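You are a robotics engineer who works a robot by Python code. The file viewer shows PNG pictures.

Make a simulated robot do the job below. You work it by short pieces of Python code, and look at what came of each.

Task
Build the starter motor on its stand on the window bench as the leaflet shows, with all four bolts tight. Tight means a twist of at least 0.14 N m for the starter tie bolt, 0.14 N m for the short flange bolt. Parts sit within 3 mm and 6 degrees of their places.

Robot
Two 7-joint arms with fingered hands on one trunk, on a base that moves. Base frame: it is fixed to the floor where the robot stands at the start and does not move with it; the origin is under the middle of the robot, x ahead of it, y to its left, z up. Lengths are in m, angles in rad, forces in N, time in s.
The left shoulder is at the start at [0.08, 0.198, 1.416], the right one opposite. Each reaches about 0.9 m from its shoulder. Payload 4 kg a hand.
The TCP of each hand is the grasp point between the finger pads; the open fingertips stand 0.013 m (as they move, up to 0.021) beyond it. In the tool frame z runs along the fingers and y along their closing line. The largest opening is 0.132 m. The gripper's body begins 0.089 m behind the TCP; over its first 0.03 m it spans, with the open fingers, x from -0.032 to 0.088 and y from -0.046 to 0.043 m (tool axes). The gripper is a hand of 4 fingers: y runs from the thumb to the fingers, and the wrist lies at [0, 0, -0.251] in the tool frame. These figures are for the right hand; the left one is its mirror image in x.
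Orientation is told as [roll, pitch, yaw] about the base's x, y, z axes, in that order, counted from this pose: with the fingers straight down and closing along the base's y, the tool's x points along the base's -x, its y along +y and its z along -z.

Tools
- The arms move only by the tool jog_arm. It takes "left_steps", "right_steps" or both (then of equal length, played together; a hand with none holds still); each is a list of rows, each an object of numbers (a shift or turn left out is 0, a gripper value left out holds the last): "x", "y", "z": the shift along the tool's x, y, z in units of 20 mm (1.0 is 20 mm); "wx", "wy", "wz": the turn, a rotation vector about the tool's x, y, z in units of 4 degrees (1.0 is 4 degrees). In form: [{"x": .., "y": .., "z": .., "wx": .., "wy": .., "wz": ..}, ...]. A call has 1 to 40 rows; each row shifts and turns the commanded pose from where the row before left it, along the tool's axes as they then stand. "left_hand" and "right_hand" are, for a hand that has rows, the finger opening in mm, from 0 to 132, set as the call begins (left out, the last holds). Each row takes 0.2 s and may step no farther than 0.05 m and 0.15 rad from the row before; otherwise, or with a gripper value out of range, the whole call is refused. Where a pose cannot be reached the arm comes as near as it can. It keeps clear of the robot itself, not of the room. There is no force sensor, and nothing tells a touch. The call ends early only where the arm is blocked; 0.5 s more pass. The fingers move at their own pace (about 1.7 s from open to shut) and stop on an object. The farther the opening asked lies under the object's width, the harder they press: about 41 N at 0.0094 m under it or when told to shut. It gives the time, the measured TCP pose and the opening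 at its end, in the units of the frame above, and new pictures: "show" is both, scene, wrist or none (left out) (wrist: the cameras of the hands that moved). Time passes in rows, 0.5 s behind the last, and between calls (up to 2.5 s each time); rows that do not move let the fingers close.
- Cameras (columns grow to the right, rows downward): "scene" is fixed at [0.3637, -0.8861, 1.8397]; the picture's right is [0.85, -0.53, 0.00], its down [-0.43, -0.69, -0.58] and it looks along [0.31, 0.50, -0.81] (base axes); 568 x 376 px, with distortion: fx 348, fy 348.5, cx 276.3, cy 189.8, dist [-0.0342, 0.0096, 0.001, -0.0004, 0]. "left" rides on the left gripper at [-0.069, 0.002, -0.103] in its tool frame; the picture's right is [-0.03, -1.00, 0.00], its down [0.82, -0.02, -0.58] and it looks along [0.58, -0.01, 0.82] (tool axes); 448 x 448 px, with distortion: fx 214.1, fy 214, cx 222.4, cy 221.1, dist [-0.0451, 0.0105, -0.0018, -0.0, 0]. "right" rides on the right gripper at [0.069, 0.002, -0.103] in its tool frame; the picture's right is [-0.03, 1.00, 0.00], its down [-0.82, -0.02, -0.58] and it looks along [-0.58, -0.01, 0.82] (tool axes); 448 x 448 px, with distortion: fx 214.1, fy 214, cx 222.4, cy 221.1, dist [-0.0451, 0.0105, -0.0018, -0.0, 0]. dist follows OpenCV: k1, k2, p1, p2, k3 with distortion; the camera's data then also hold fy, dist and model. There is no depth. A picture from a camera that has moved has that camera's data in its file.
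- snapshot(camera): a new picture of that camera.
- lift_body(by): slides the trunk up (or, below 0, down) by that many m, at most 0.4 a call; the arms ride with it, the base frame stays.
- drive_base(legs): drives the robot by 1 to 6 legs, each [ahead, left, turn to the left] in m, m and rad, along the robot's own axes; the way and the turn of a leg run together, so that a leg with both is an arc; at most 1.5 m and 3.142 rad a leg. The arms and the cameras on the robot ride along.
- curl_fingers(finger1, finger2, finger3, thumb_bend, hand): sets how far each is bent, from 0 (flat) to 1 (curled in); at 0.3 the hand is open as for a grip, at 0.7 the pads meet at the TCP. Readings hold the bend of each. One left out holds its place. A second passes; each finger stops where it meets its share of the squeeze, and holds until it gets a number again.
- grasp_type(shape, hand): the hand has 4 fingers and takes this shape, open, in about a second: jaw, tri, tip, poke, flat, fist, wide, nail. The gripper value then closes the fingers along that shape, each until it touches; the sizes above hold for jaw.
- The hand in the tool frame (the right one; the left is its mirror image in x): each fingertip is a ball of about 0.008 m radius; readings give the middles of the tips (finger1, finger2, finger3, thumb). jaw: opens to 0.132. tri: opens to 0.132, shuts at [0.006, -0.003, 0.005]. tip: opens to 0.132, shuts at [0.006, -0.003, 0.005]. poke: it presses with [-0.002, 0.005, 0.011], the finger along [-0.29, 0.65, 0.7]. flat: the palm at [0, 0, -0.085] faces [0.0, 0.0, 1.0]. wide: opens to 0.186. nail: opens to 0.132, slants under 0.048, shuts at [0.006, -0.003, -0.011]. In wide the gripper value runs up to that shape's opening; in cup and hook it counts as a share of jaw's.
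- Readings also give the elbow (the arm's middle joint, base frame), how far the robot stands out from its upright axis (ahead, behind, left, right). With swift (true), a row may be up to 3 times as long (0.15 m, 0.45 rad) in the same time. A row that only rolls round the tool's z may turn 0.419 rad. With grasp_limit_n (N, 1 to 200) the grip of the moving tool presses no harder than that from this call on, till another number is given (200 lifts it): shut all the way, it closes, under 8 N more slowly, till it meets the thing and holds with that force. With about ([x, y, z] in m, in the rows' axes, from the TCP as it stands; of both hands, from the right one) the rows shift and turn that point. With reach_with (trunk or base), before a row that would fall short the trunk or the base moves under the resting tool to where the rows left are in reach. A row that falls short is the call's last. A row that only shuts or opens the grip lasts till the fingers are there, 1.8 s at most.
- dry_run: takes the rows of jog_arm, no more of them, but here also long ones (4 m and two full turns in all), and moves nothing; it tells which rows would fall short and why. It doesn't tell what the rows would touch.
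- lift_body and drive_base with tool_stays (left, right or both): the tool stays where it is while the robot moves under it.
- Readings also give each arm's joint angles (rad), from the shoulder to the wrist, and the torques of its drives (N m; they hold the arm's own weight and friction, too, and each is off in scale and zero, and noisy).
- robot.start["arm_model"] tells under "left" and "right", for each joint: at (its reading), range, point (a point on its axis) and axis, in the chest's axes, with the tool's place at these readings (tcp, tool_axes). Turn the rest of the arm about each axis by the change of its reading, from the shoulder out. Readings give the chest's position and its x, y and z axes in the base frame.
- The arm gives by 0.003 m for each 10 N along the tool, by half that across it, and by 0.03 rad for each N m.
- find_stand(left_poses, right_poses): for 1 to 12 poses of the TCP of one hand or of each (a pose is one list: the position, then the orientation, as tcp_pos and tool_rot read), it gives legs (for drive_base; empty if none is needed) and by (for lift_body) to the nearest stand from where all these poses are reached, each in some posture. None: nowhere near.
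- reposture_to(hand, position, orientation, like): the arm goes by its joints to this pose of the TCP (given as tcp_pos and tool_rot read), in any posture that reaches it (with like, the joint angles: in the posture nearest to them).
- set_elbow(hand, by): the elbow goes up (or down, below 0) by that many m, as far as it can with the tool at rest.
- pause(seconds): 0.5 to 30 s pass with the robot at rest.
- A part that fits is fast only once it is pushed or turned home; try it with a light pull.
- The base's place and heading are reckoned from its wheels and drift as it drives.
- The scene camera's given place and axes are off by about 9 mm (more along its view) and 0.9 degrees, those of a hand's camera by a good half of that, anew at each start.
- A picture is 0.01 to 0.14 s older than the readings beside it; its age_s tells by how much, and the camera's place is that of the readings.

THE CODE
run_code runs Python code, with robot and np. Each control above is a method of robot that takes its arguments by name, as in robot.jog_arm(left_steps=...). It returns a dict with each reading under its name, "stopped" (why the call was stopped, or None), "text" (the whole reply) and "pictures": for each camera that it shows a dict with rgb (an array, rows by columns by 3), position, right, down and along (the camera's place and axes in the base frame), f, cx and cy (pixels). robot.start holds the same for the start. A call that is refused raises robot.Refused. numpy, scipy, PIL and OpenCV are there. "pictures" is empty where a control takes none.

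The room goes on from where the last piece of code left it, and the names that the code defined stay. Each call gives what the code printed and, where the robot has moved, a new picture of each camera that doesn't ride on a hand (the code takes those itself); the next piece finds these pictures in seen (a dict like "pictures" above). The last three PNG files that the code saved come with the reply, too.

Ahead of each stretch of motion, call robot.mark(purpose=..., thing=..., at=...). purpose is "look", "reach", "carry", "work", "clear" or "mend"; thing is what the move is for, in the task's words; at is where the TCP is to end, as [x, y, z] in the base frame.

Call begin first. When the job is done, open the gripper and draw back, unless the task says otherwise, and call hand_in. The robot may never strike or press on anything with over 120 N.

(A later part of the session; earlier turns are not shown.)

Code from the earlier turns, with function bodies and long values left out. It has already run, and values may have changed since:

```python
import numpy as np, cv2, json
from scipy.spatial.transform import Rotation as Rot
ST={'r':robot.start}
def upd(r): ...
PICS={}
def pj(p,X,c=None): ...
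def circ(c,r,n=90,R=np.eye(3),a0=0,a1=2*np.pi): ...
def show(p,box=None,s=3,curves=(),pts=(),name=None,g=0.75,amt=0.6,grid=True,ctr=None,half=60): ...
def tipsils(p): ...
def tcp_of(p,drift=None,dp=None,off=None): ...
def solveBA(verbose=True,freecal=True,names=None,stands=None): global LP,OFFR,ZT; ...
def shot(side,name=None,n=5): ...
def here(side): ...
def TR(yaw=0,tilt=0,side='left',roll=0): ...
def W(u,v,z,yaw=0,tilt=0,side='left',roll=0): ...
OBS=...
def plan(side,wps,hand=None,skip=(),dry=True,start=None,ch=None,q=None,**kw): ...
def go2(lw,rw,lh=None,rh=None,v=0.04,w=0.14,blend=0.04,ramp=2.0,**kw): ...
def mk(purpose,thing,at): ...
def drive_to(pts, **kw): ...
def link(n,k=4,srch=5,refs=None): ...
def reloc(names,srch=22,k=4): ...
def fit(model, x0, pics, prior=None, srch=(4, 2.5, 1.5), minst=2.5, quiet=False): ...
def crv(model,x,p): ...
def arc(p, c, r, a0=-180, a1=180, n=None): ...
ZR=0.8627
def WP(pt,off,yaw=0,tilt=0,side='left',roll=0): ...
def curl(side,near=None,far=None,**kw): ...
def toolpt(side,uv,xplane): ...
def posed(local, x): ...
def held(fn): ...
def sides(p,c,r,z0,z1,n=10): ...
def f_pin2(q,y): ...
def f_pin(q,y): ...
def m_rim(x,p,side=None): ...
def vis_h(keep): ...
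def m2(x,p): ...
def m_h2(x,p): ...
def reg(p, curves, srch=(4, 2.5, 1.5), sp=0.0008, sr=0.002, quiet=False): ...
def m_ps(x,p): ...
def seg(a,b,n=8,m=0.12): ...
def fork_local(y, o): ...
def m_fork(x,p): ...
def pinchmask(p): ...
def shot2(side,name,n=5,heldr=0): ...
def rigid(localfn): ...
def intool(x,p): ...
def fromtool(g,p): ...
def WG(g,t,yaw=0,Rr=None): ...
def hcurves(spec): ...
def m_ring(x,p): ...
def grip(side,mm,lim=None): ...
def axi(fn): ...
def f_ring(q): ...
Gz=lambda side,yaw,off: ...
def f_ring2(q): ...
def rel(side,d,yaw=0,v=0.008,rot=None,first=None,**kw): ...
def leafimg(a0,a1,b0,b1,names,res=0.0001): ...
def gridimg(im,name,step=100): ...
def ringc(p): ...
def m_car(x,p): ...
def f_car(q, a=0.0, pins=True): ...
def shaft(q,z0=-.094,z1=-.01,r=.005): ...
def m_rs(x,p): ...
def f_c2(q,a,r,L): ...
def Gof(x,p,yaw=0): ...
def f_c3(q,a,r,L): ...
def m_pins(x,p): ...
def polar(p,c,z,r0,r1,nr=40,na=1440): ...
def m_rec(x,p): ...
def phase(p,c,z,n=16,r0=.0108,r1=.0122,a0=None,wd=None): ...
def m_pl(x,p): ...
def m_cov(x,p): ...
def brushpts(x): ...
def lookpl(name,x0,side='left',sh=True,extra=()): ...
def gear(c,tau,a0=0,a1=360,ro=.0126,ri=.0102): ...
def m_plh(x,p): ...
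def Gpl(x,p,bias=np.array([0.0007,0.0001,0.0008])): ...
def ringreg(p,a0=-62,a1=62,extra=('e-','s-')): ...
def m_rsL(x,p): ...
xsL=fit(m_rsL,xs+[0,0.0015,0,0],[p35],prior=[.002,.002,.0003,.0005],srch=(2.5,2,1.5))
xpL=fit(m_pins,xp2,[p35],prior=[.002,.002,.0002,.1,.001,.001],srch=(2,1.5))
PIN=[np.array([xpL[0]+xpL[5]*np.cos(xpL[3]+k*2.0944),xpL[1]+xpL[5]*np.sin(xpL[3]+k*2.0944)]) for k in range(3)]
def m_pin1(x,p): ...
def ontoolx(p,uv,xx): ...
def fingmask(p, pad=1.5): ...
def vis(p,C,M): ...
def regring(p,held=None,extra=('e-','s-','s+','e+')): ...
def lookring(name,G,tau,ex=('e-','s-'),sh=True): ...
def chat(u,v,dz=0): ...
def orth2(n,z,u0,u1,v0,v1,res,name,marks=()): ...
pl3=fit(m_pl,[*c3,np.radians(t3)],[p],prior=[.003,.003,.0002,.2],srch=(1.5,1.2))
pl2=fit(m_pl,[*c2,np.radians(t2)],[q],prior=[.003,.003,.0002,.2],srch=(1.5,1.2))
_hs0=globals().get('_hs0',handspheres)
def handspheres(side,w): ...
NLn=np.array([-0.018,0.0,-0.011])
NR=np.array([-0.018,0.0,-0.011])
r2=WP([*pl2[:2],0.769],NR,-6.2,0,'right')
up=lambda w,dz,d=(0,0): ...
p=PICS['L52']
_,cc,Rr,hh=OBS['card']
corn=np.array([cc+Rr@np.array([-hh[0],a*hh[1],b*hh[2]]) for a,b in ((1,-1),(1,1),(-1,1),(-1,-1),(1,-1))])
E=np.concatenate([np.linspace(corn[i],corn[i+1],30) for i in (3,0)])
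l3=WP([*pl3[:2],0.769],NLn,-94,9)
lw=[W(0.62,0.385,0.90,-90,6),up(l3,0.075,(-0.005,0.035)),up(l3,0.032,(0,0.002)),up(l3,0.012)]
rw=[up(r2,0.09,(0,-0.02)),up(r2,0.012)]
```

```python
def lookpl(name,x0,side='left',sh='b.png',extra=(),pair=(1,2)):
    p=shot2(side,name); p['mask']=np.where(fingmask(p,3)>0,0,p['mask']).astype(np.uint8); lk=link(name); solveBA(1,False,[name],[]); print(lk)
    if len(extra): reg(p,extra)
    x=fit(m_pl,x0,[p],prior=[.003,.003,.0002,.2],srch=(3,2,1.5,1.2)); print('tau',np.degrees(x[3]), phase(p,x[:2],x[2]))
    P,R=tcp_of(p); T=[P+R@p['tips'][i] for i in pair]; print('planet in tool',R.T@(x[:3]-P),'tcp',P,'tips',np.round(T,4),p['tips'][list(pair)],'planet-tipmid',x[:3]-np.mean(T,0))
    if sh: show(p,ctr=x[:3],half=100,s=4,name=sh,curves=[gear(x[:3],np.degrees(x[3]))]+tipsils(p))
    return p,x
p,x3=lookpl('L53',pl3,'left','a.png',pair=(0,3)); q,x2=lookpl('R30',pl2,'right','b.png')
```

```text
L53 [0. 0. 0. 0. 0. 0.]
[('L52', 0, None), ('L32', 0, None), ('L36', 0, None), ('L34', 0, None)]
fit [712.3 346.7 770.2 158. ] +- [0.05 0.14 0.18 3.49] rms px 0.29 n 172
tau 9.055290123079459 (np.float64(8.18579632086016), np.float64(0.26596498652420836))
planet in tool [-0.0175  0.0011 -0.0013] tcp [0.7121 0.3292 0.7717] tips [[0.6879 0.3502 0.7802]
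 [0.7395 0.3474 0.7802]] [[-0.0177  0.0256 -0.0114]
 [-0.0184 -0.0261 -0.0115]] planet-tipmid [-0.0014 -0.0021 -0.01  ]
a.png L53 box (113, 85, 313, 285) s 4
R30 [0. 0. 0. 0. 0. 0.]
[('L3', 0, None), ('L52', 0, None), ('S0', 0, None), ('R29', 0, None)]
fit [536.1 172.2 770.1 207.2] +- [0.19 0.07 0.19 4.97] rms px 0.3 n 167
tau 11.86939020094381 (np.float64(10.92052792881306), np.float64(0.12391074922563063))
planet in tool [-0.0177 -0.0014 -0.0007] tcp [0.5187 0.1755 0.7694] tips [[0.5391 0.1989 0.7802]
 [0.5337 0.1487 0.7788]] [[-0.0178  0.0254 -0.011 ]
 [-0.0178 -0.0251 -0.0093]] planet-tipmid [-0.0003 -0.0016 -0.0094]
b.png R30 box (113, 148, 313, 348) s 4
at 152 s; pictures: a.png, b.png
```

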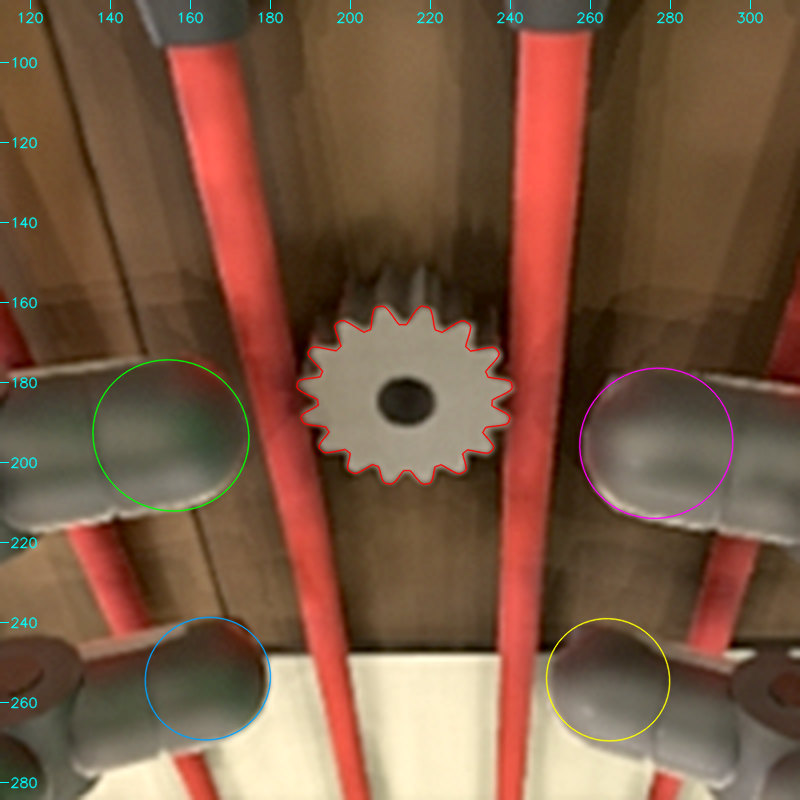

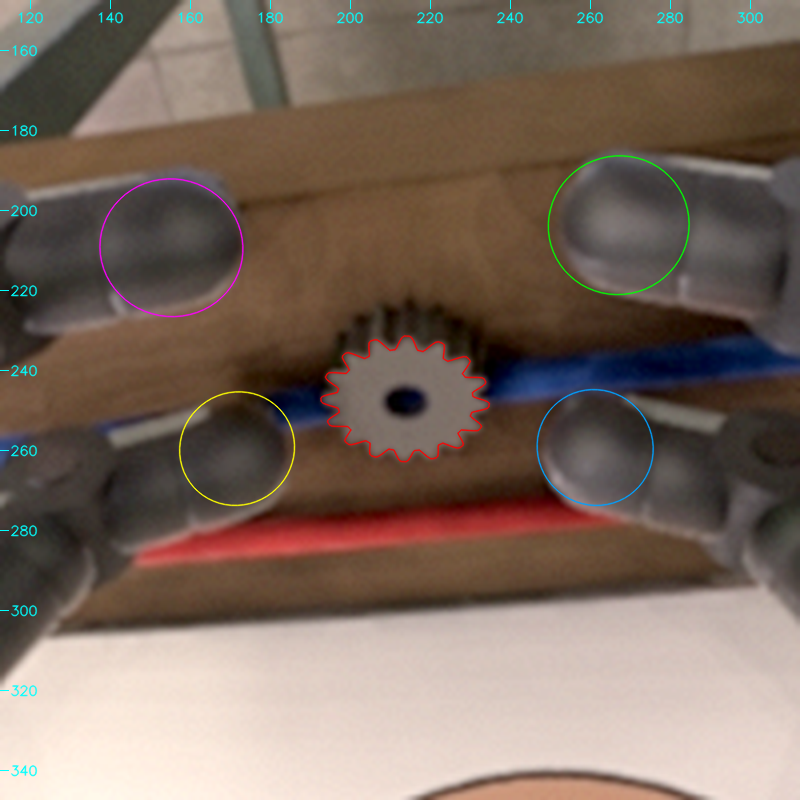

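```python
def rel2(dl,dr,fl=None,fr=None,v=0.005,**kw):
    ws=[]
    for s,d,f in (('left',dl,fl),('right',dr,fr)):
        P,R=here(s); w=[(P+np.array(d),R)]
        if f is not None: w=[(P+np.array(f),R)]+w
        ws.append(w)
    return go2(ws[0],ws[1],v=v,blend=0.002,**kw)
r=rel2([-0.0014,-0.0021,-0.0113],[-0.0003,-0.0016,-0.0110],[-0.0014,-0.0021,-0.004],[-0.0003,-0.0016,-0.004])
print(r['left_fingertips'],r['right_fingertips'])
```

```text
left 5 rows; at [0.7097 0.3281 0.7605] err mm [-1.1  1.   0.1] deg [ 0.12  0.   -0.01] grip 0.0365 q [-0.044, 0.052, 0.243, 1.093, 2.798, 1.667, -0.56]
right 5 rows; at [0.519  0.1731 0.7581] err mm [ 0.7 -0.9 -0.2] deg [ 0.09 -0.03  0.02] grip 0.0361 q [-0.777, -0.379, 0.367, 1.426, 2.621, 1.698, 1.941]
[[-0.018, 0.0256, -0.011], [0.0184, 0.0263, -0.0108], [0.0171, -0.0263, -0.0107], [-0.0184, -0.0261, -0.0115]] [[0.0179, 0.0256, -0.0108], [-0.0178, 0.0254, -0.011], [-0.0178, -0.0251, -0.0093], [0.0174, -0.0262, -0.0118]]
at 153 s; pictures: scene
```

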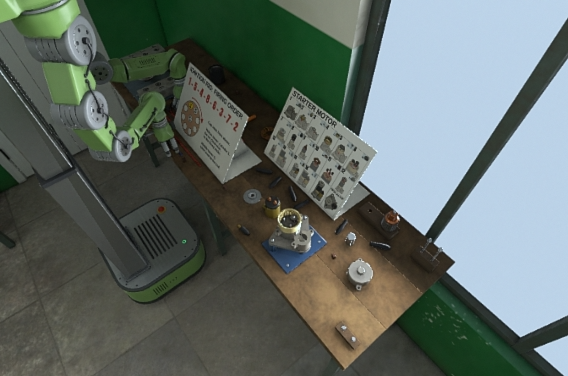

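```python
p,x3=lookpl('L54',x3,'left','a.png',pair=(0,3)); q,x2=lookpl('R31',x2,'right','b.png')
```

```text
L54 [0. 0. 0. 0. 0. 0.]
[('L52', 0, None), ('L32', 0, None), ('L36', 0, None), ('L34', 0, None)]
fit [711.4 347.3 770.4 157.5] +- [0.04 0.15 0.17 3.05] rms px 0.3 n 172
tau 9.025430242890481 (np.float64(8.237072924536534), np.float64(0.2928915036939768))
planet in tool [-0.0175 -0.0004 -0.0127] tcp [0.7097 0.3281 0.7605] tips [[0.6855 0.3493 0.7686]
 [0.7371 0.3462 0.7691]] [[-0.018   0.0256 -0.011 ]
 [-0.0184 -0.0261 -0.0115]] planet-tipmid [ 0.0001 -0.0004  0.0016]
a.png L54 box (116, 96, 316, 296) s 4
R31 [0. 0. 0. 0. 0. 0.]
[('L52', 0, None), ('L3', 0, None), ('S0', 0, None), ('R29', 0, None)]
fit [537.2 171.6 770.1 211.2] +- [0.21 0.07 0.19 4.59] rms px 0.3 n 169
tau 12.102540185461663 (np.float64(11.180031239994985), np.float64(0.13379029027014408))
planet in tool [-0.0181  0.0005 -0.012 ] tcp [0.519  0.1731 0.7581] tips [[0.5395 0.1964 0.7691]
 [0.534  0.1462 0.7675]] [[-0.0178  0.0254 -0.011 ]
 [-0.0178 -0.0251 -0.0093]] planet-tipmid [0.0004 0.0003 0.0018]
b.png R31 box (116, 162, 316, 362) s 4
at 153 s; pictures: a.png, b.png
```

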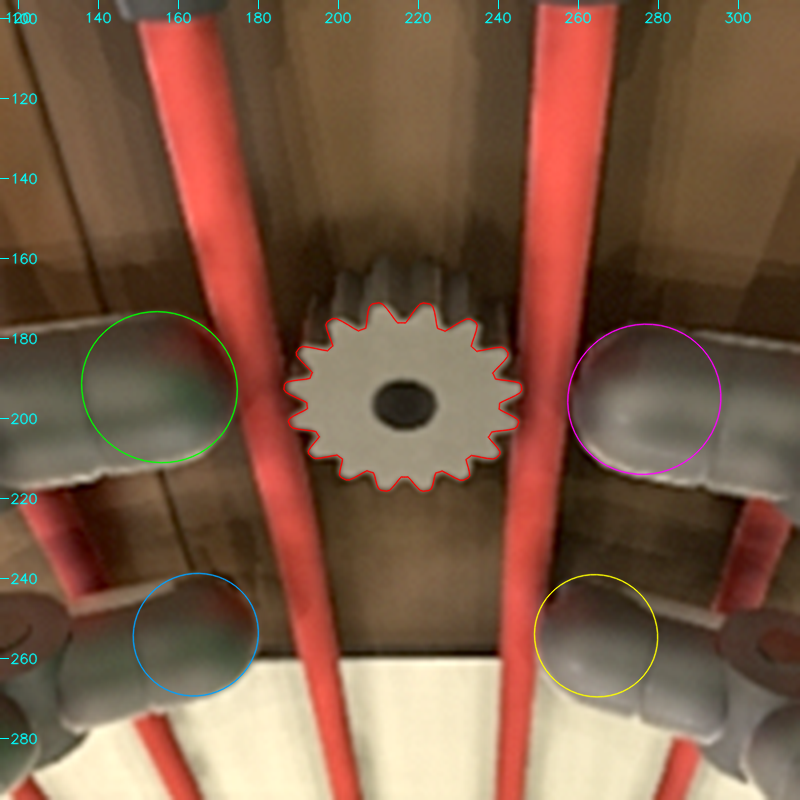

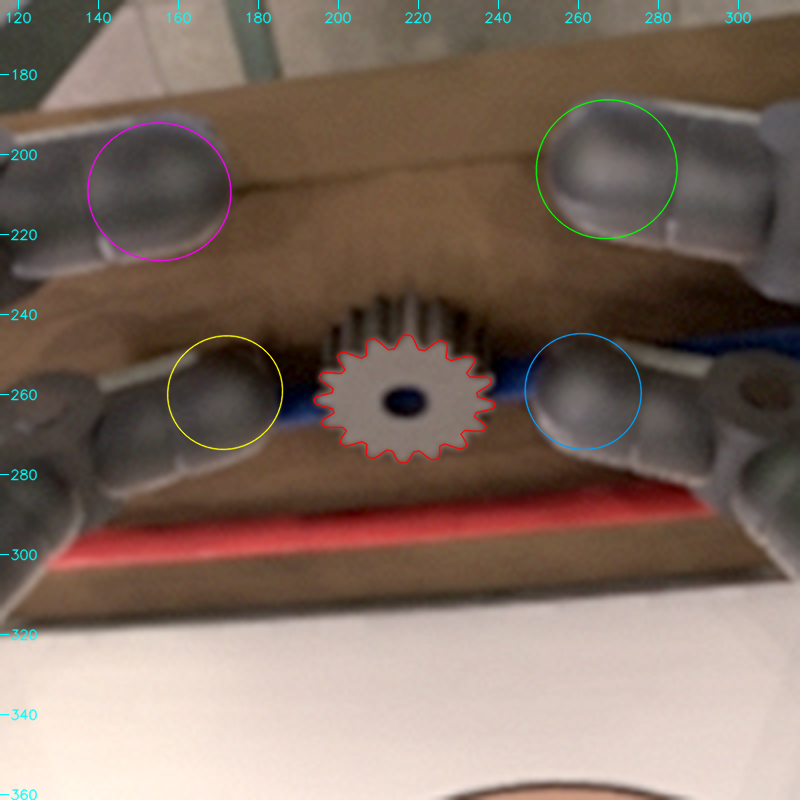

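```python
pb3,pb2=p,q
r=upd(robot.jog_arm(left_steps=[{'z':0.}],right_steps=[{'z':0.}],left_hand=0,right_hand=0,grasp_limit_n=8)); print(r['left_fingertips'],r['right_fingertips'],r['t'])
mk('carry','planet gears',[0.635,-0.47,0.886])
r=rel2([0,0.001,0.016],[0,0,0.016],v=0.008,ramp=0); print(r['left_fingertips'],r['right_fingertips'])
```

```text
[[-0.018, 0.0165, -0.0103], [0.0178, 0.0062, -0.012], [0.018, -0.0055, -0.0122], [-0.0179, -0.0174, -0.0119]] [[0.0181, 0.0028, -0.0101], [-0.0188, 0.0157, -0.0108], [-0.0181, -0.0165, -0.0111], [0.0179, -0.0081, -0.0111]] 159.0
left 3 rows; at [0.7086 0.3289 0.7764] err mm [-0.9 -0.2 -0. ] deg [-0.12 -0.   -0.02] grip 0.0083 q [-0.04, 0.017, 0.283, 1.141, 2.766, 1.738, -0.586]
right 3 rows; at [0.518  0.1741 0.7747] err mm [-1.1  1.   0.6] deg [ 0.03 -0.16 -0.03] grip 0.0054 q [-0.778, -0.408, 0.401, 1.47, 2.594, 1.763, 1.915]
[[-0.018, 0.0165, -0.0103], [0.0178, 0.0062, -0.012], [0.018, -0.0055, -0.0122], [-0.0179, -0.0174, -0.0119]] [[0.0181, 0.0028, -0.0101], [-0.0188, 0.0157, -0.0108], [-0.0181, -0.0165, -0.0111], [0.0179, -0.0081, -0.0111]]
at 160 s; pictures: scene
```

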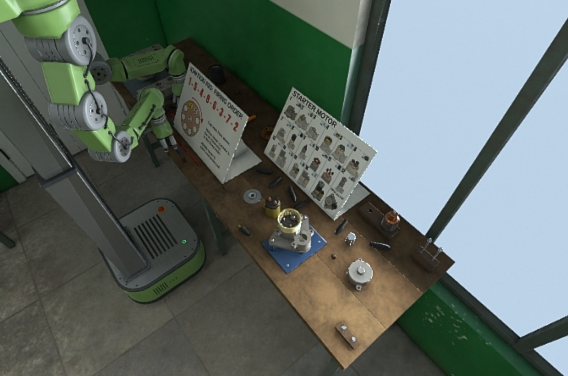

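```python
out={}
for side,nm,pb,xb,f in (('left','L55',pb3,x3,'a.png'),('right','R32',pb2,x2,'b.png')):
    p=shot2(side,nm); Pb,Rb=tcp_of(pb); g=Rb.T@(xb[:3]-Pb); P,R=tcp_of(p); c=P+R@g
    x0=fit(m_plh,[*xb[:3],0,0,xb[3]],[pb],prior=[.002,.002,.002,.05,.05,.1],srch=(2,1.5,1.2)); print('ref',np.degrees(x0[3:]),Gof(x0,pb)[0],g)
    x1=fit(m_plh,[*c,0,0,xb[3]],[p],prior=[.002,.002,.002,.05,.05,.1],srch=(3,2,1.5,1.2)); print('now',np.degrees(x1[3:]),Gof(x1,p)[0],p['tips'])
    out[side]=(g,x0,x1,p,g-Gof(x0,pb)[0])
    show(p,ctr=c,half=64,s=7,name=f,curves=m_plh(x1,p)+tipsils(p))
```

```text
fit [711.5 347.7 770.8   0.2  29.4 125.3] +- [0.05 0.27 0.36 8.61 8.37 3.05] rms px 0.35 n 216
ref [0.013  1.6829 7.1771] [-0.0178 -0.0005 -0.0132] [-0.0175 -0.0004 -0.0127]
fit [710.7 348.5 786.5   3.3 -17.3 282.3] +- [0.05 0.18 0.26 6.83 6.8  2.77] rms px 0.33 n 228
now [ 0.191  -0.9884 16.1741] [-0.0179 -0.0007 -0.0131] [[-0.018   0.0165 -0.0103]
 [ 0.0178  0.0062 -0.012 ]
 [ 0.018  -0.0055 -0.0122]
 [-0.0179 -0.0174 -0.0119]]
a.png L55 box (152, 132, 280, 260) s 7
fit [537.  171.8 770.1 -35.4  -1.1 173.1] +- [0.51 0.1  0.52 9.25 8.8  3.93] rms px 0.32 n 229
ref [-2.0257 -0.061   9.9199] [-0.018   0.0006 -0.012 ] [-0.0181  0.0005 -0.012 ]
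fit [535.7 172.9 788.   -0.2  -5.  309. ] +- [ 0.58  0.12  0.58 10.74 10.1   5.31] rms px 0.33 n 225
now [-0.0123 -0.2875 17.705 ] [-0.0178  0.0007 -0.0132] [[ 0.0181  0.0028 -0.0101]
 [-0.0188  0.0157 -0.0108]
 [-0.0181 -0.0165 -0.0111]
 [ 0.0179 -0.0081 -0.0111]]
b.png R32 box (152, 198, 280, 326) s 7
at 160 s; pictures: a.png, b.png
```

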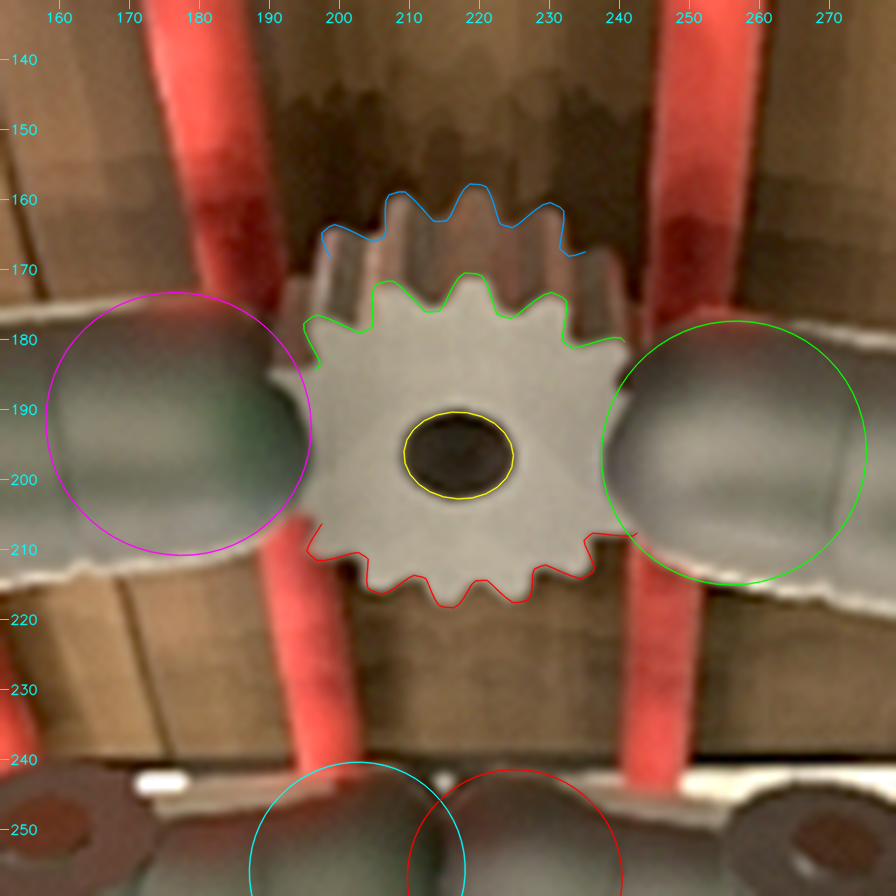

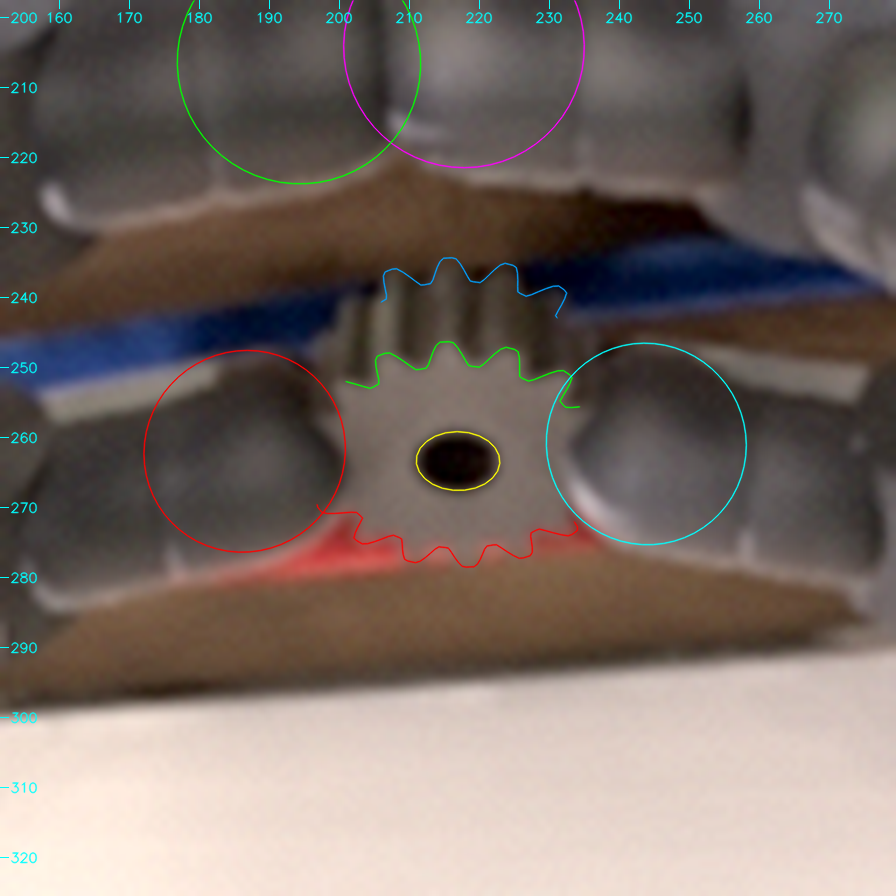

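```python
def Gfrom(side):
    g,x0,x1,p,b=out[side]; gg,Rg=Gof(x1,p,x1[5]); 
    return gg+b,Rg
G3=Gfrom('left'); G2=Gfrom('right'); print(G3[0],G2[0])
P,R=here('left'); Q,S=here('right')
lw=[(P+[0,0.006,0.03],R),(P+[-0.01,0.04,0.08],R),W(0.60,0.375,0.915,-75,9),W(0.565,0.34,0.93,-60,9)]
rw=[(Q+[0,0,0.05],S),W(0.53,0.06,0.93,55,0,'right')]
plan('left',lw,hand=20,skip=('bench',),blend=0.025); plan('right',rw,hand=20,skip=('bench',))
r=go2(lw,rw,v=0.035,blend=0.025); print(r['left_fingertips'],r['right_fingertips'])
r=drive_to([(0.245,-0.42)])
print(r['robot x, y, heading'],here('left')[0],here('right')[0],r['left_fingertips'],r['right_fingertips'])
```

```text
[-0.0176 -0.0005 -0.0127] [-0.0179  0.0005 -0.0132]
left 9 rows; every row is in reach | close: {('hand', 'card'): (0.014, 0), ('arm', 'card'): (0.021, 0)} of 26 | ik 0.0003 [-0.04 -0.67  0.59  1.97  2.46  2.27 -0.22]
right 11 rows; every row is in reach | close: {} of 21 | ik 0.0001 [-0.34 -0.9   0.93  1.76  2.33  2.26  0.14]
left 11 rows; at [0.5654 0.3382 0.931 ] err mm [ 0.4 -1.8  1. ] deg [-0.04  0.14  0.01] grip 0.0082 q [-0.045, -0.667, 0.592, 1.97, 2.452, 2.279, -0.22]
right 11 rows; at [0.5294 0.0605 0.9303] err mm [-0.6  0.5  0.3] deg [-0.12  0.21 -0.12] grip 0.0053 q [-0.347, -0.894, 0.927, 1.772, 2.316, 2.276, 0.138]
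[[-0.018, 0.0165, -0.0103], [0.0178, 0.0062, -0.012], [0.018, -0.0064, -0.011], [-0.0179, -0.0174, -0.0119]] [[0.0181, 0.0028, -0.0101], [-0.0188, 0.0157, -0.0108], [-0.0181, -0.0165, -0.0111], [0.0179, -0.0081, -0.0111]]
stand 5 chest [ 0.2464 -0.4266  1.4177] heading 0.124
[0.2965, -0.4011, 0.124] [ 0.5659 -0.2704  0.9319] [ 0.5317 -0.5506  0.9291] [[-0.018, 0.0165, -0.0103], [0.0178, 0.0062, -0.012], [0.018, -0.0064, -0.011], [-0.0179, -0.0174, -0.0119]] [[0.0181, 0.0028, -0.0101], [-0.0188, 0.0157, -0.0108], [-0.0181, -0.0165, -0.0111], [0.0179, -0.0081, -0.0111]]
at 167 s; pictures: scene
```

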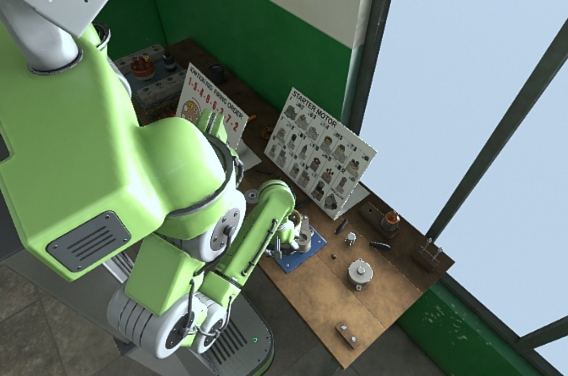

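```python
def shot3(side,name,n=5,heldr=0):
    p=shot2(side,name,n,heldr); p['mask']=np.where(fingmask(p,3)>0,0,p['mask']).astype(np.uint8); return p
p=shot3('left','L56'); q=shot3('right','R33')
reloc(['L56','R33'])
cs=[circ(xsL[:3],xsL[3])]+hcurves(['e-','s-','e+','s+'])
show(p,s=2,name='a.png',curves=cs); show(q,s=2,name='b.png',curves=cs)
```

```text
L56 [('L2', 37, [0.3, -3.6]), ('L3', 19, [0.3, -3.5]), ('L32', 19, [0.3, -3.6]), ('L19', 10, [0.5, -3.6])]
R33 [('R3', 71, [0.8, -2.7]), ('R1', 85, [0.8, -2.6]), ('R9', 27, [1.1, -2.7]), ('L24', 13, [0.4, -2.3])]
L56 [('L2', 41, [0.0, -0.1]), ('L3', 18, [0.0, 0.1]), ('L19', 9, [0.1, 0.0]), ('L32', 22, [-0.1, -0.2])]
R33 [('R3', 73, [0.0, -0.1]), ('R1', 89, [-0.0, -0.0]), ('R9', 28, [-0.1, -0.0]), ('L28', 11, [-0.2, -0.1])]
drift 5 [-1.  -1.2  0.6]
L56 [-0.  -0.5 -0.9 -1.3  1.4  0. ]
R33 [ 0.   0.5  0.7  0.4 -1.2 -0.1]
a.png L56 box (0, 0, 448, 448) s 2
b.png R33 box (0, 0, 448, 448) s 2
at 167 s; pictures: a.png, b.png
```

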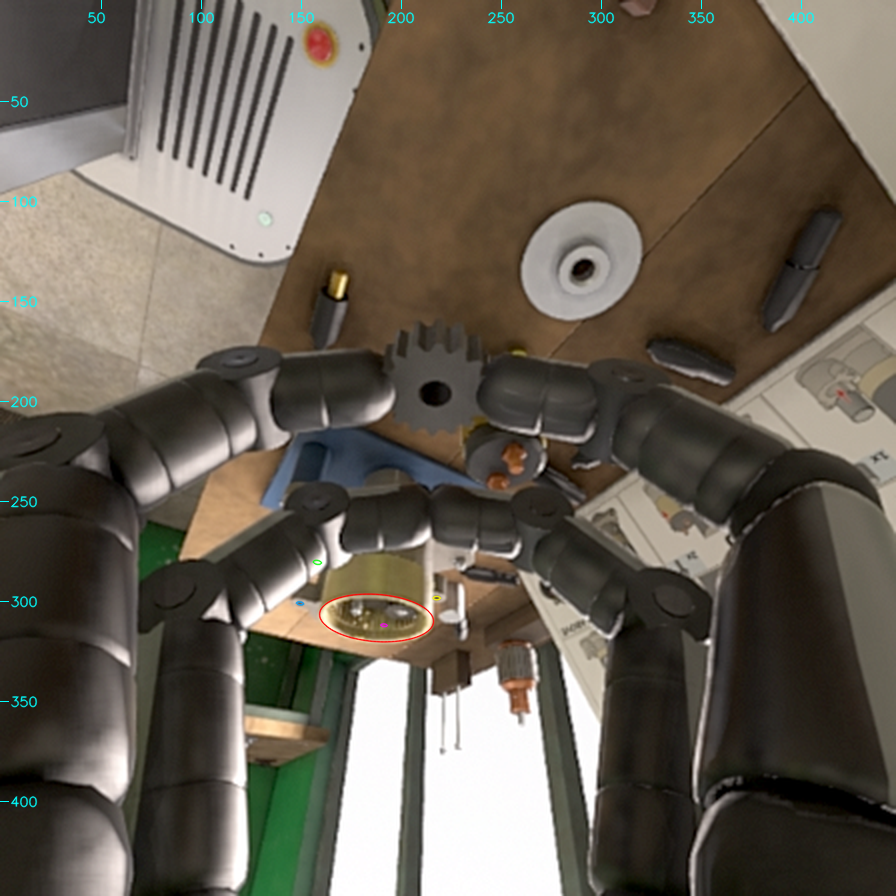

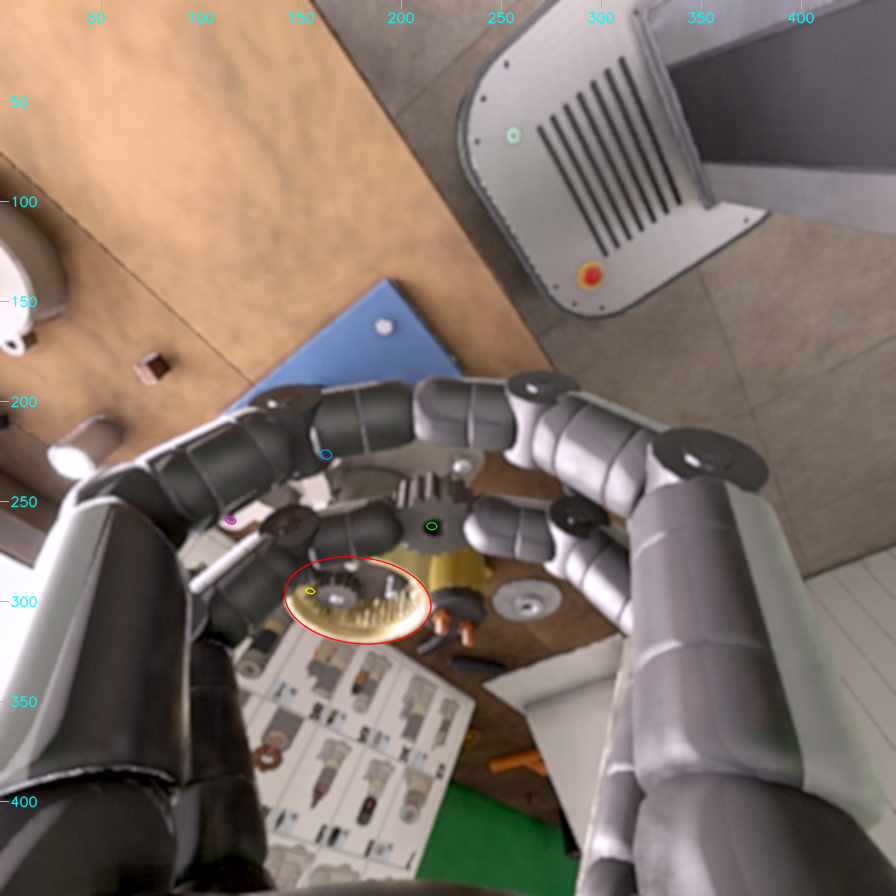

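```python
goalR=WG(G2,[*PIN[2],0.914],78.4); print(goalR[0],Rot.from_matrix(goalR[1]@TR(0,0,'right').T).as_rotvec(degrees=True))
rw=[up(goalR,0.018,(-0.02,-0.01)),goalR]; lw=[W(0.60,-0.35,0.925,-60,9)]
plan('right',rw,hand=16); plan('left',lw,hand=16)
mk('carry','planet gear',goalR[0]-[0,0,0.017])
r=go2(lw,rw,v=0.025,blend=0.02)
```

```text
[ 0.6236 -0.5061  0.9009] [-0.196   0.1059 54.4707]
right 5 rows; every row is in reach | close: {('hand', 'motor'): (0.012, 10)} of 11 | ik 0.0002 [-0.38 -0.49  0.85  1.42  2.35  2.22  0.21]
left 5 rows; every row is in reach | close: {} of 9 | ik 0.0002 [-0.33 -0.48  0.55  1.84  2.44  2.26  0.06]
left 7 rows; at [ 0.5992 -0.3519  0.9249] err mm [-0.8 -1.9 -0.1] deg [ 0.22 -0.01 -0.03] grip 0.0082 q [-0.332, -0.489, 0.55, 1.852, 2.438, 2.25, 0.066]
right 7 rows; at [ 0.6243 -0.509   0.9006] err mm [ 0.7 -2.9 -0.3] deg [-0.08  0.33  0.3 ] grip 0.0053 q [-0.382, -0.49, 0.846, 1.421, 2.342, 2.232, 0.209]
at 168 s; pictures: scene
```

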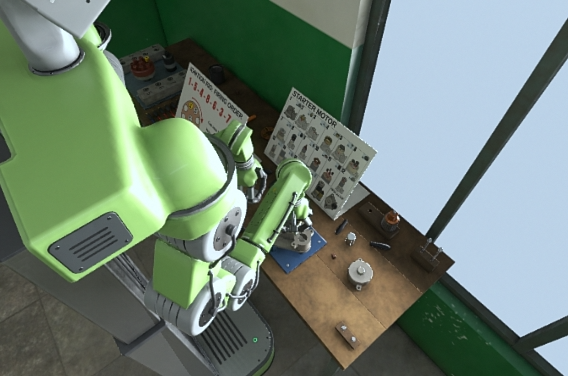

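```python
def regring(p,held=None,extra=('e-','s-','s+','e+'),bot=True):
    M=fingmask(p)
    if held is not None:
        for dz in (0,-0.005,-0.01): cv2.fillConvexPoly(M,np.round(pj(p,circ(held+[0,0,dz],0.014))).astype(np.int32),255)
    cs=[vis(p,arc(p,xsL[:3],xsL[3],-180,180,180),M)]+([vis(p,arc(p,(*xsL[:2],ZR),xsL[3],-35,35,30),M)] if bot else [])+[vis(p,c,M) for c in hcurves(list(extra))]
    reg(p,cs,srch=(2.5,2,1.5)); return cs
q=shot3('right','R34'); p=shot3('left','L57')
print(link('R34')); solveBA(1,False,['R34'],[])
P,R=tcp_of(q); c=P+R@G2[0]; print(c)
cs=m_pins(xpL,q)+[circ(xsL[:3],xsL[3])]+hcurves(['e-','e+','s-','s+'])+[gear(c,10.9)]
show(q,s=2,name='a.png',curves=cs); show(q,box=(130,150,310,300),s=6,name='b.png',curves=cs)
show(p,s=2,name='c.png',curves=cs)
```

```text
[('R3', 36, [0.2, 1.2]), ('R1', 60, [0.2, 1.1]), ('L35', 10, [0.6, 0.6]), ('L1', 14, [0.0, 0.9])]
R34 [ 0.4  0.6 -0.3  1.6  0.7  0.4]
[ 0.6348 -0.4934  0.9133]
a.png R34 box (0, 0, 448, 448) s 2
b.png R34 box (130, 150, 310, 300) s 6
c.png L57 box (0, 0, 448, 448) s 2
at 168 s; pictures: a.png, b.png, c.png
```

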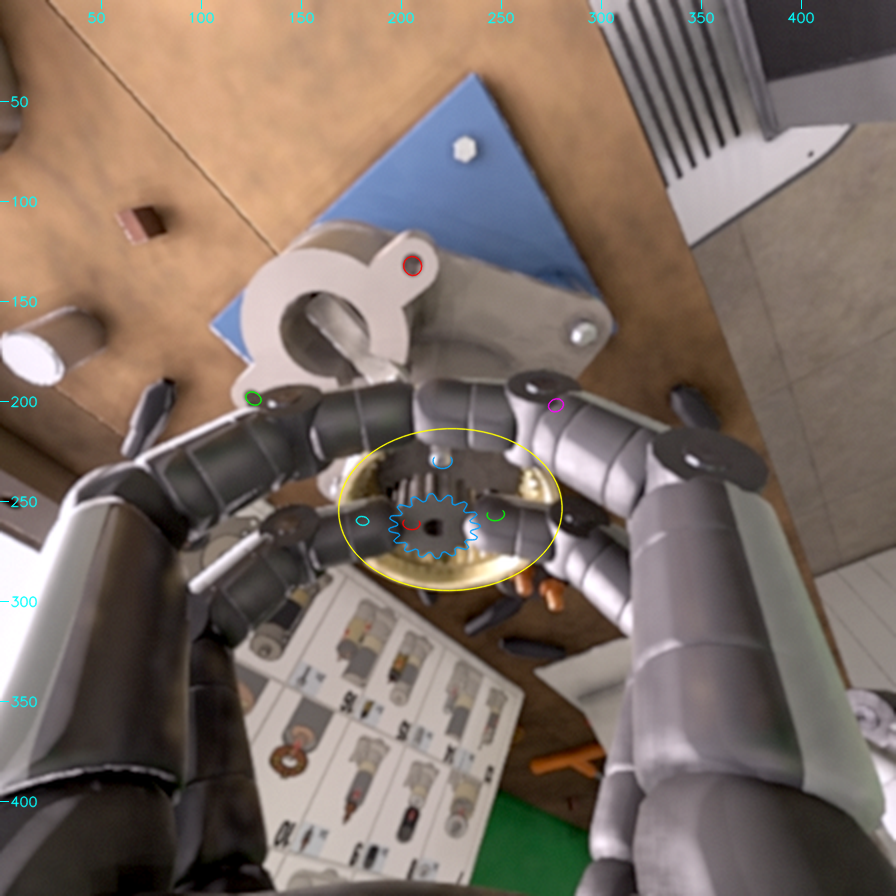

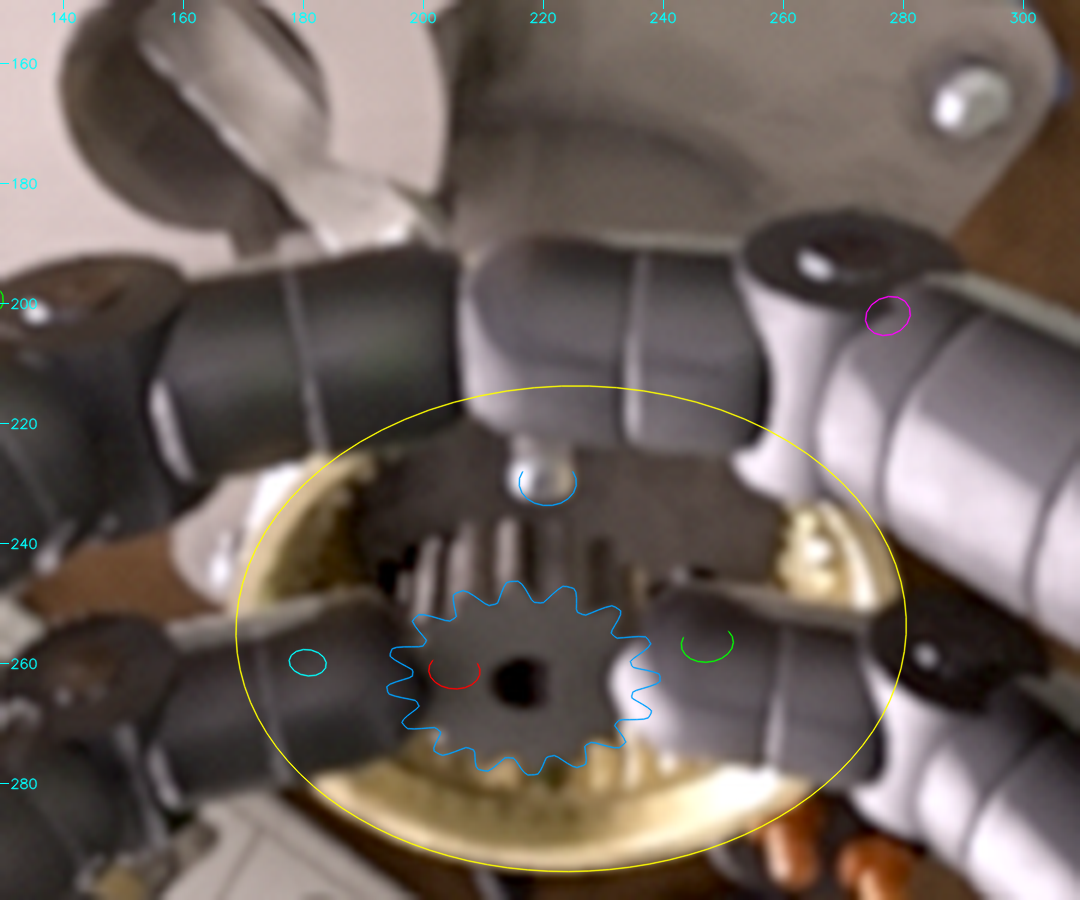

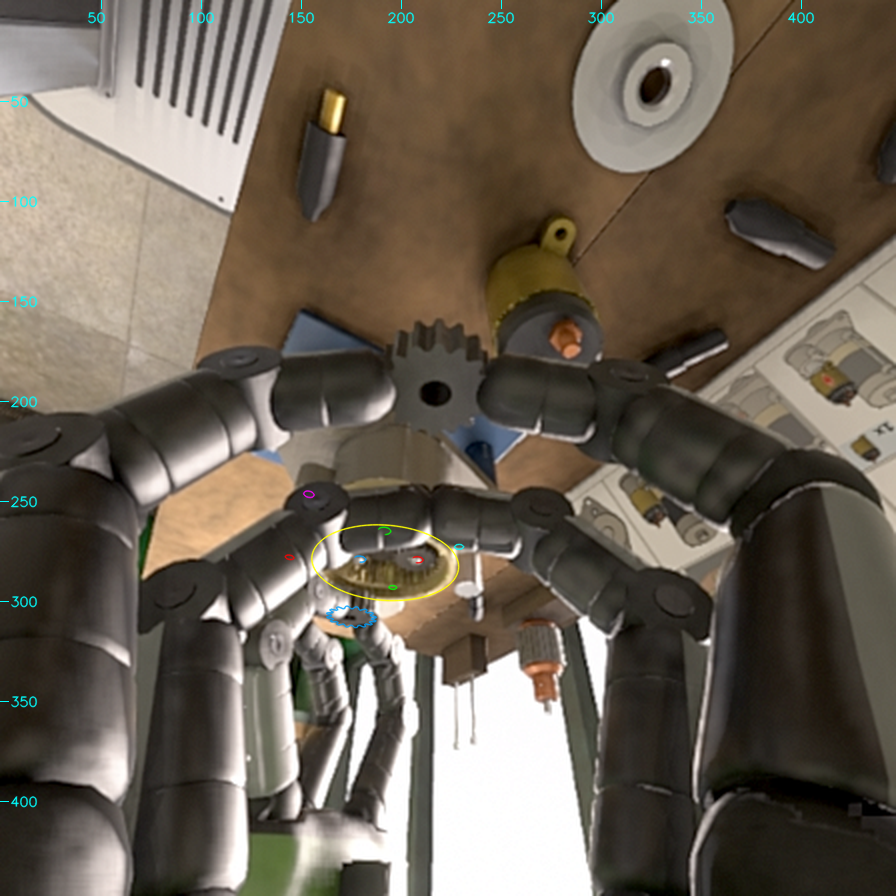

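```python
q=PICS['R34']; p=PICS['L57']
P,R=tcp_of(q); M=fingmask(q)
cs=regring(q,P+R@G2[0],('s-',('rs',90,300),('rso',170,290)),bot=False)
pc=fit(m_pin1,PIN[2],[q],srch=(2,1.5)); print(PIN[2])
P,R=tcp_of(q); c=P+R@G2[0]
x=fit(m_plh,[*c,0,0,np.radians(10.9)],[q],prior=[.002,.002,.002,.05,.05,.1],srch=(2,1.5,1.2)); print(np.degrees(x[3:]),Gof(x,q)[0],G2[0],c,q['tips'])
print(link('L57')); solveBA(1,False,['L57'],[])
reg(p,[arc(p,xsL[:3],xsL[3],60,130),arc(p,xsL[:3],xsL[3],-140,-70)]+m_pin1(PIN[0],p),srch=(2,1.5))
show(p,box=(145,255,240,325),s=11,name='c.png',curves=m_pins(xpL,p)+[circ(xsL[:3],xsL[3]),gear(c,10.9),circ(c,.0033)],g=0.6)
show(q,box=(160,205,290,300),s=8,name='b.png',curves=m_pin1(pc,q)+[circ(xsL[:3],xsL[3])]+m_plh(x,q),g=0.6)
```

```text
reg R34 [ 0.3  1.1 -0.2 -0.4  0.1  1.2] rms px 0.35 122
fit [ 633.8 -491.5] +- [0.23 0.24] rms px 0.2 n 16
[ 0.6336 -0.4911]
fit [ 634.6 -493.1  913.7   -8.5  -16.   172.7] +- [ 0.35  0.44  0.57 11.05 11.68  5.86] rms px 0.41 n 202
[-0.4843 -0.9186  9.8939] [-0.0177  0.0005 -0.0134] [-0.0179  0.0005 -0.0132] [ 0.6347 -0.4929  0.9134] [[ 0.0181  0.0028 -0.0101]
 [-0.0188  0.0157 -0.0108]
 [-0.0181 -0.0165 -0.0111]
 [ 0.0179 -0.0081 -0.0111]]
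[('L24', 58, [0.5, -0.1]), ('L28', 56, [0.5, -0.2]), ('L2', 55, [0.6, 0.0]), ('R0', 33, [0.4, -0.1])]
L57 [ 0.7 -0.  -0.8 -0.9 -0.6  1.4]
reg L57 [ 0.2  0.5 -0.3  0.4  0.1  0.3] rms px 0.38 35
c.png L57 box (145, 255, 240, 325) s 11
b.png R34 box (160, 205, 290, 300) s 8
at 168 s; pictures: c.png, b.png
```

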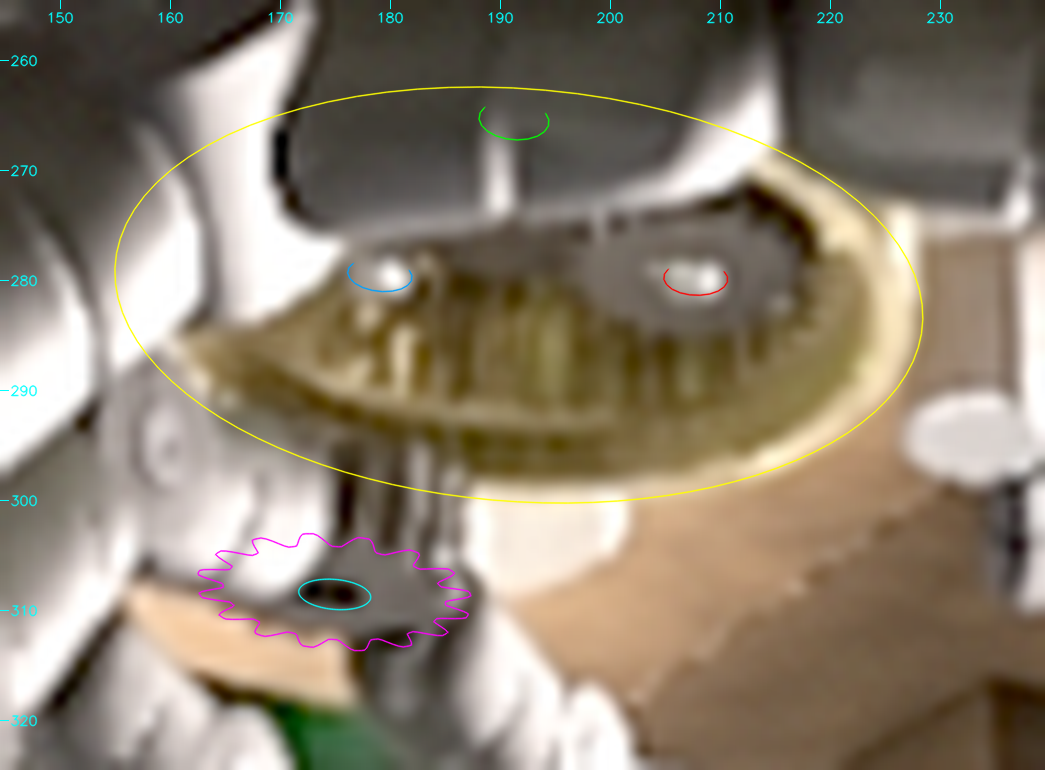

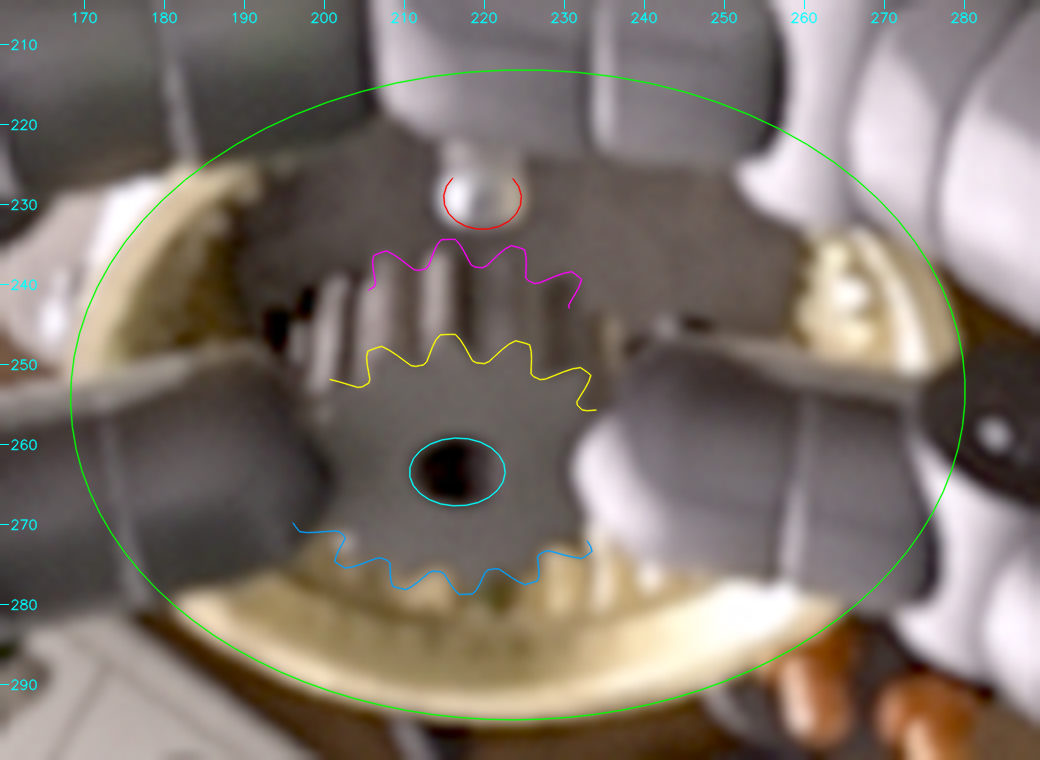

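```python
r=rel('right',[-0.0010,0.0016,-0.0125],first=[-0.0010,0.0016,-0.003],v=0.007); print(r['right_fingertips'])
```

```text
right 4 rows; at [ 0.623  -0.5059  0.8865] err mm [-0.8  0.4 -1.4] deg [ 0.1  -0.08 -0.2 ] grip 0.0053 q [-0.393, -0.471, 0.803, 1.415, 2.375, 2.182, 0.253] t 169.6
[[0.0181, 0.0028, -0.0101], [-0.0188, 0.0157, -0.0108], [-0.0181, -0.0165, -0.0111], [0.0179, -0.0081, -0.0111]]
at 170 s; pictures: scene
```

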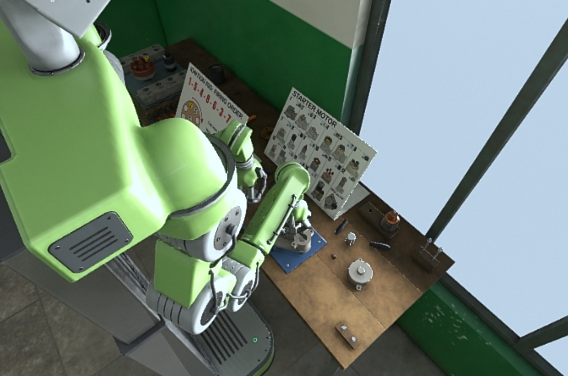

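```python
def lookR(nr,nl):
    q=shot3('right',nr); p=shot3('left',nl); p['dp']=PICS['L57']['dp'].copy()
    link(nr); solveBA(1,False,[nr],[])
    P,R=tcp_of(q); print('wood only',P+R@G2[0]); cs=regring(q,P+R@G2[0],('s-',('rs',90,300),('rso',170,290)),bot=False)
    P,R=tcp_of(q); c=P+R@G2[0]; print('planet',c,'to pin',np.array([0.6337,-0.4913])-c[:2],q['tips'][1:3])
    show(p,box=(145,255,240,325),s=11,name='c.png',curves=m_pins(xpL,p)+[circ(xsL[:3],xsL[3]),gear(c,10.9),circ(c,.0033)],g=0.6)
    show(q,box=(100,110,300,310),s=5,name='b.png',curves=crv(lambda x,p:cs,0,q)+[gear(c,10.9),circ(c,.0033)],g=0.6)
    return q,p,c
q,p,c=lookR('R35','L58')
```

```text
R35 [ 0.6  0.8  0.4 -0.   0.7  1.9]
wood only [ 0.6336 -0.4901  0.9   ]
reg R35 [ 0.4  1.2  0.7 -1.1  0.2  1.8] rms px 0.32 148
planet [ 0.6335 -0.4897  0.9003] to pin [ 0.0002 -0.0016] [[-0.0188  0.0157 -0.0108]
 [-0.0181 -0.0165 -0.0111]]
c.png L58 box (145, 255, 240, 325) s 11
b.png R35 box (100, 110, 300, 310) s 5
at 170 s; pictures: c.png, b.png
```

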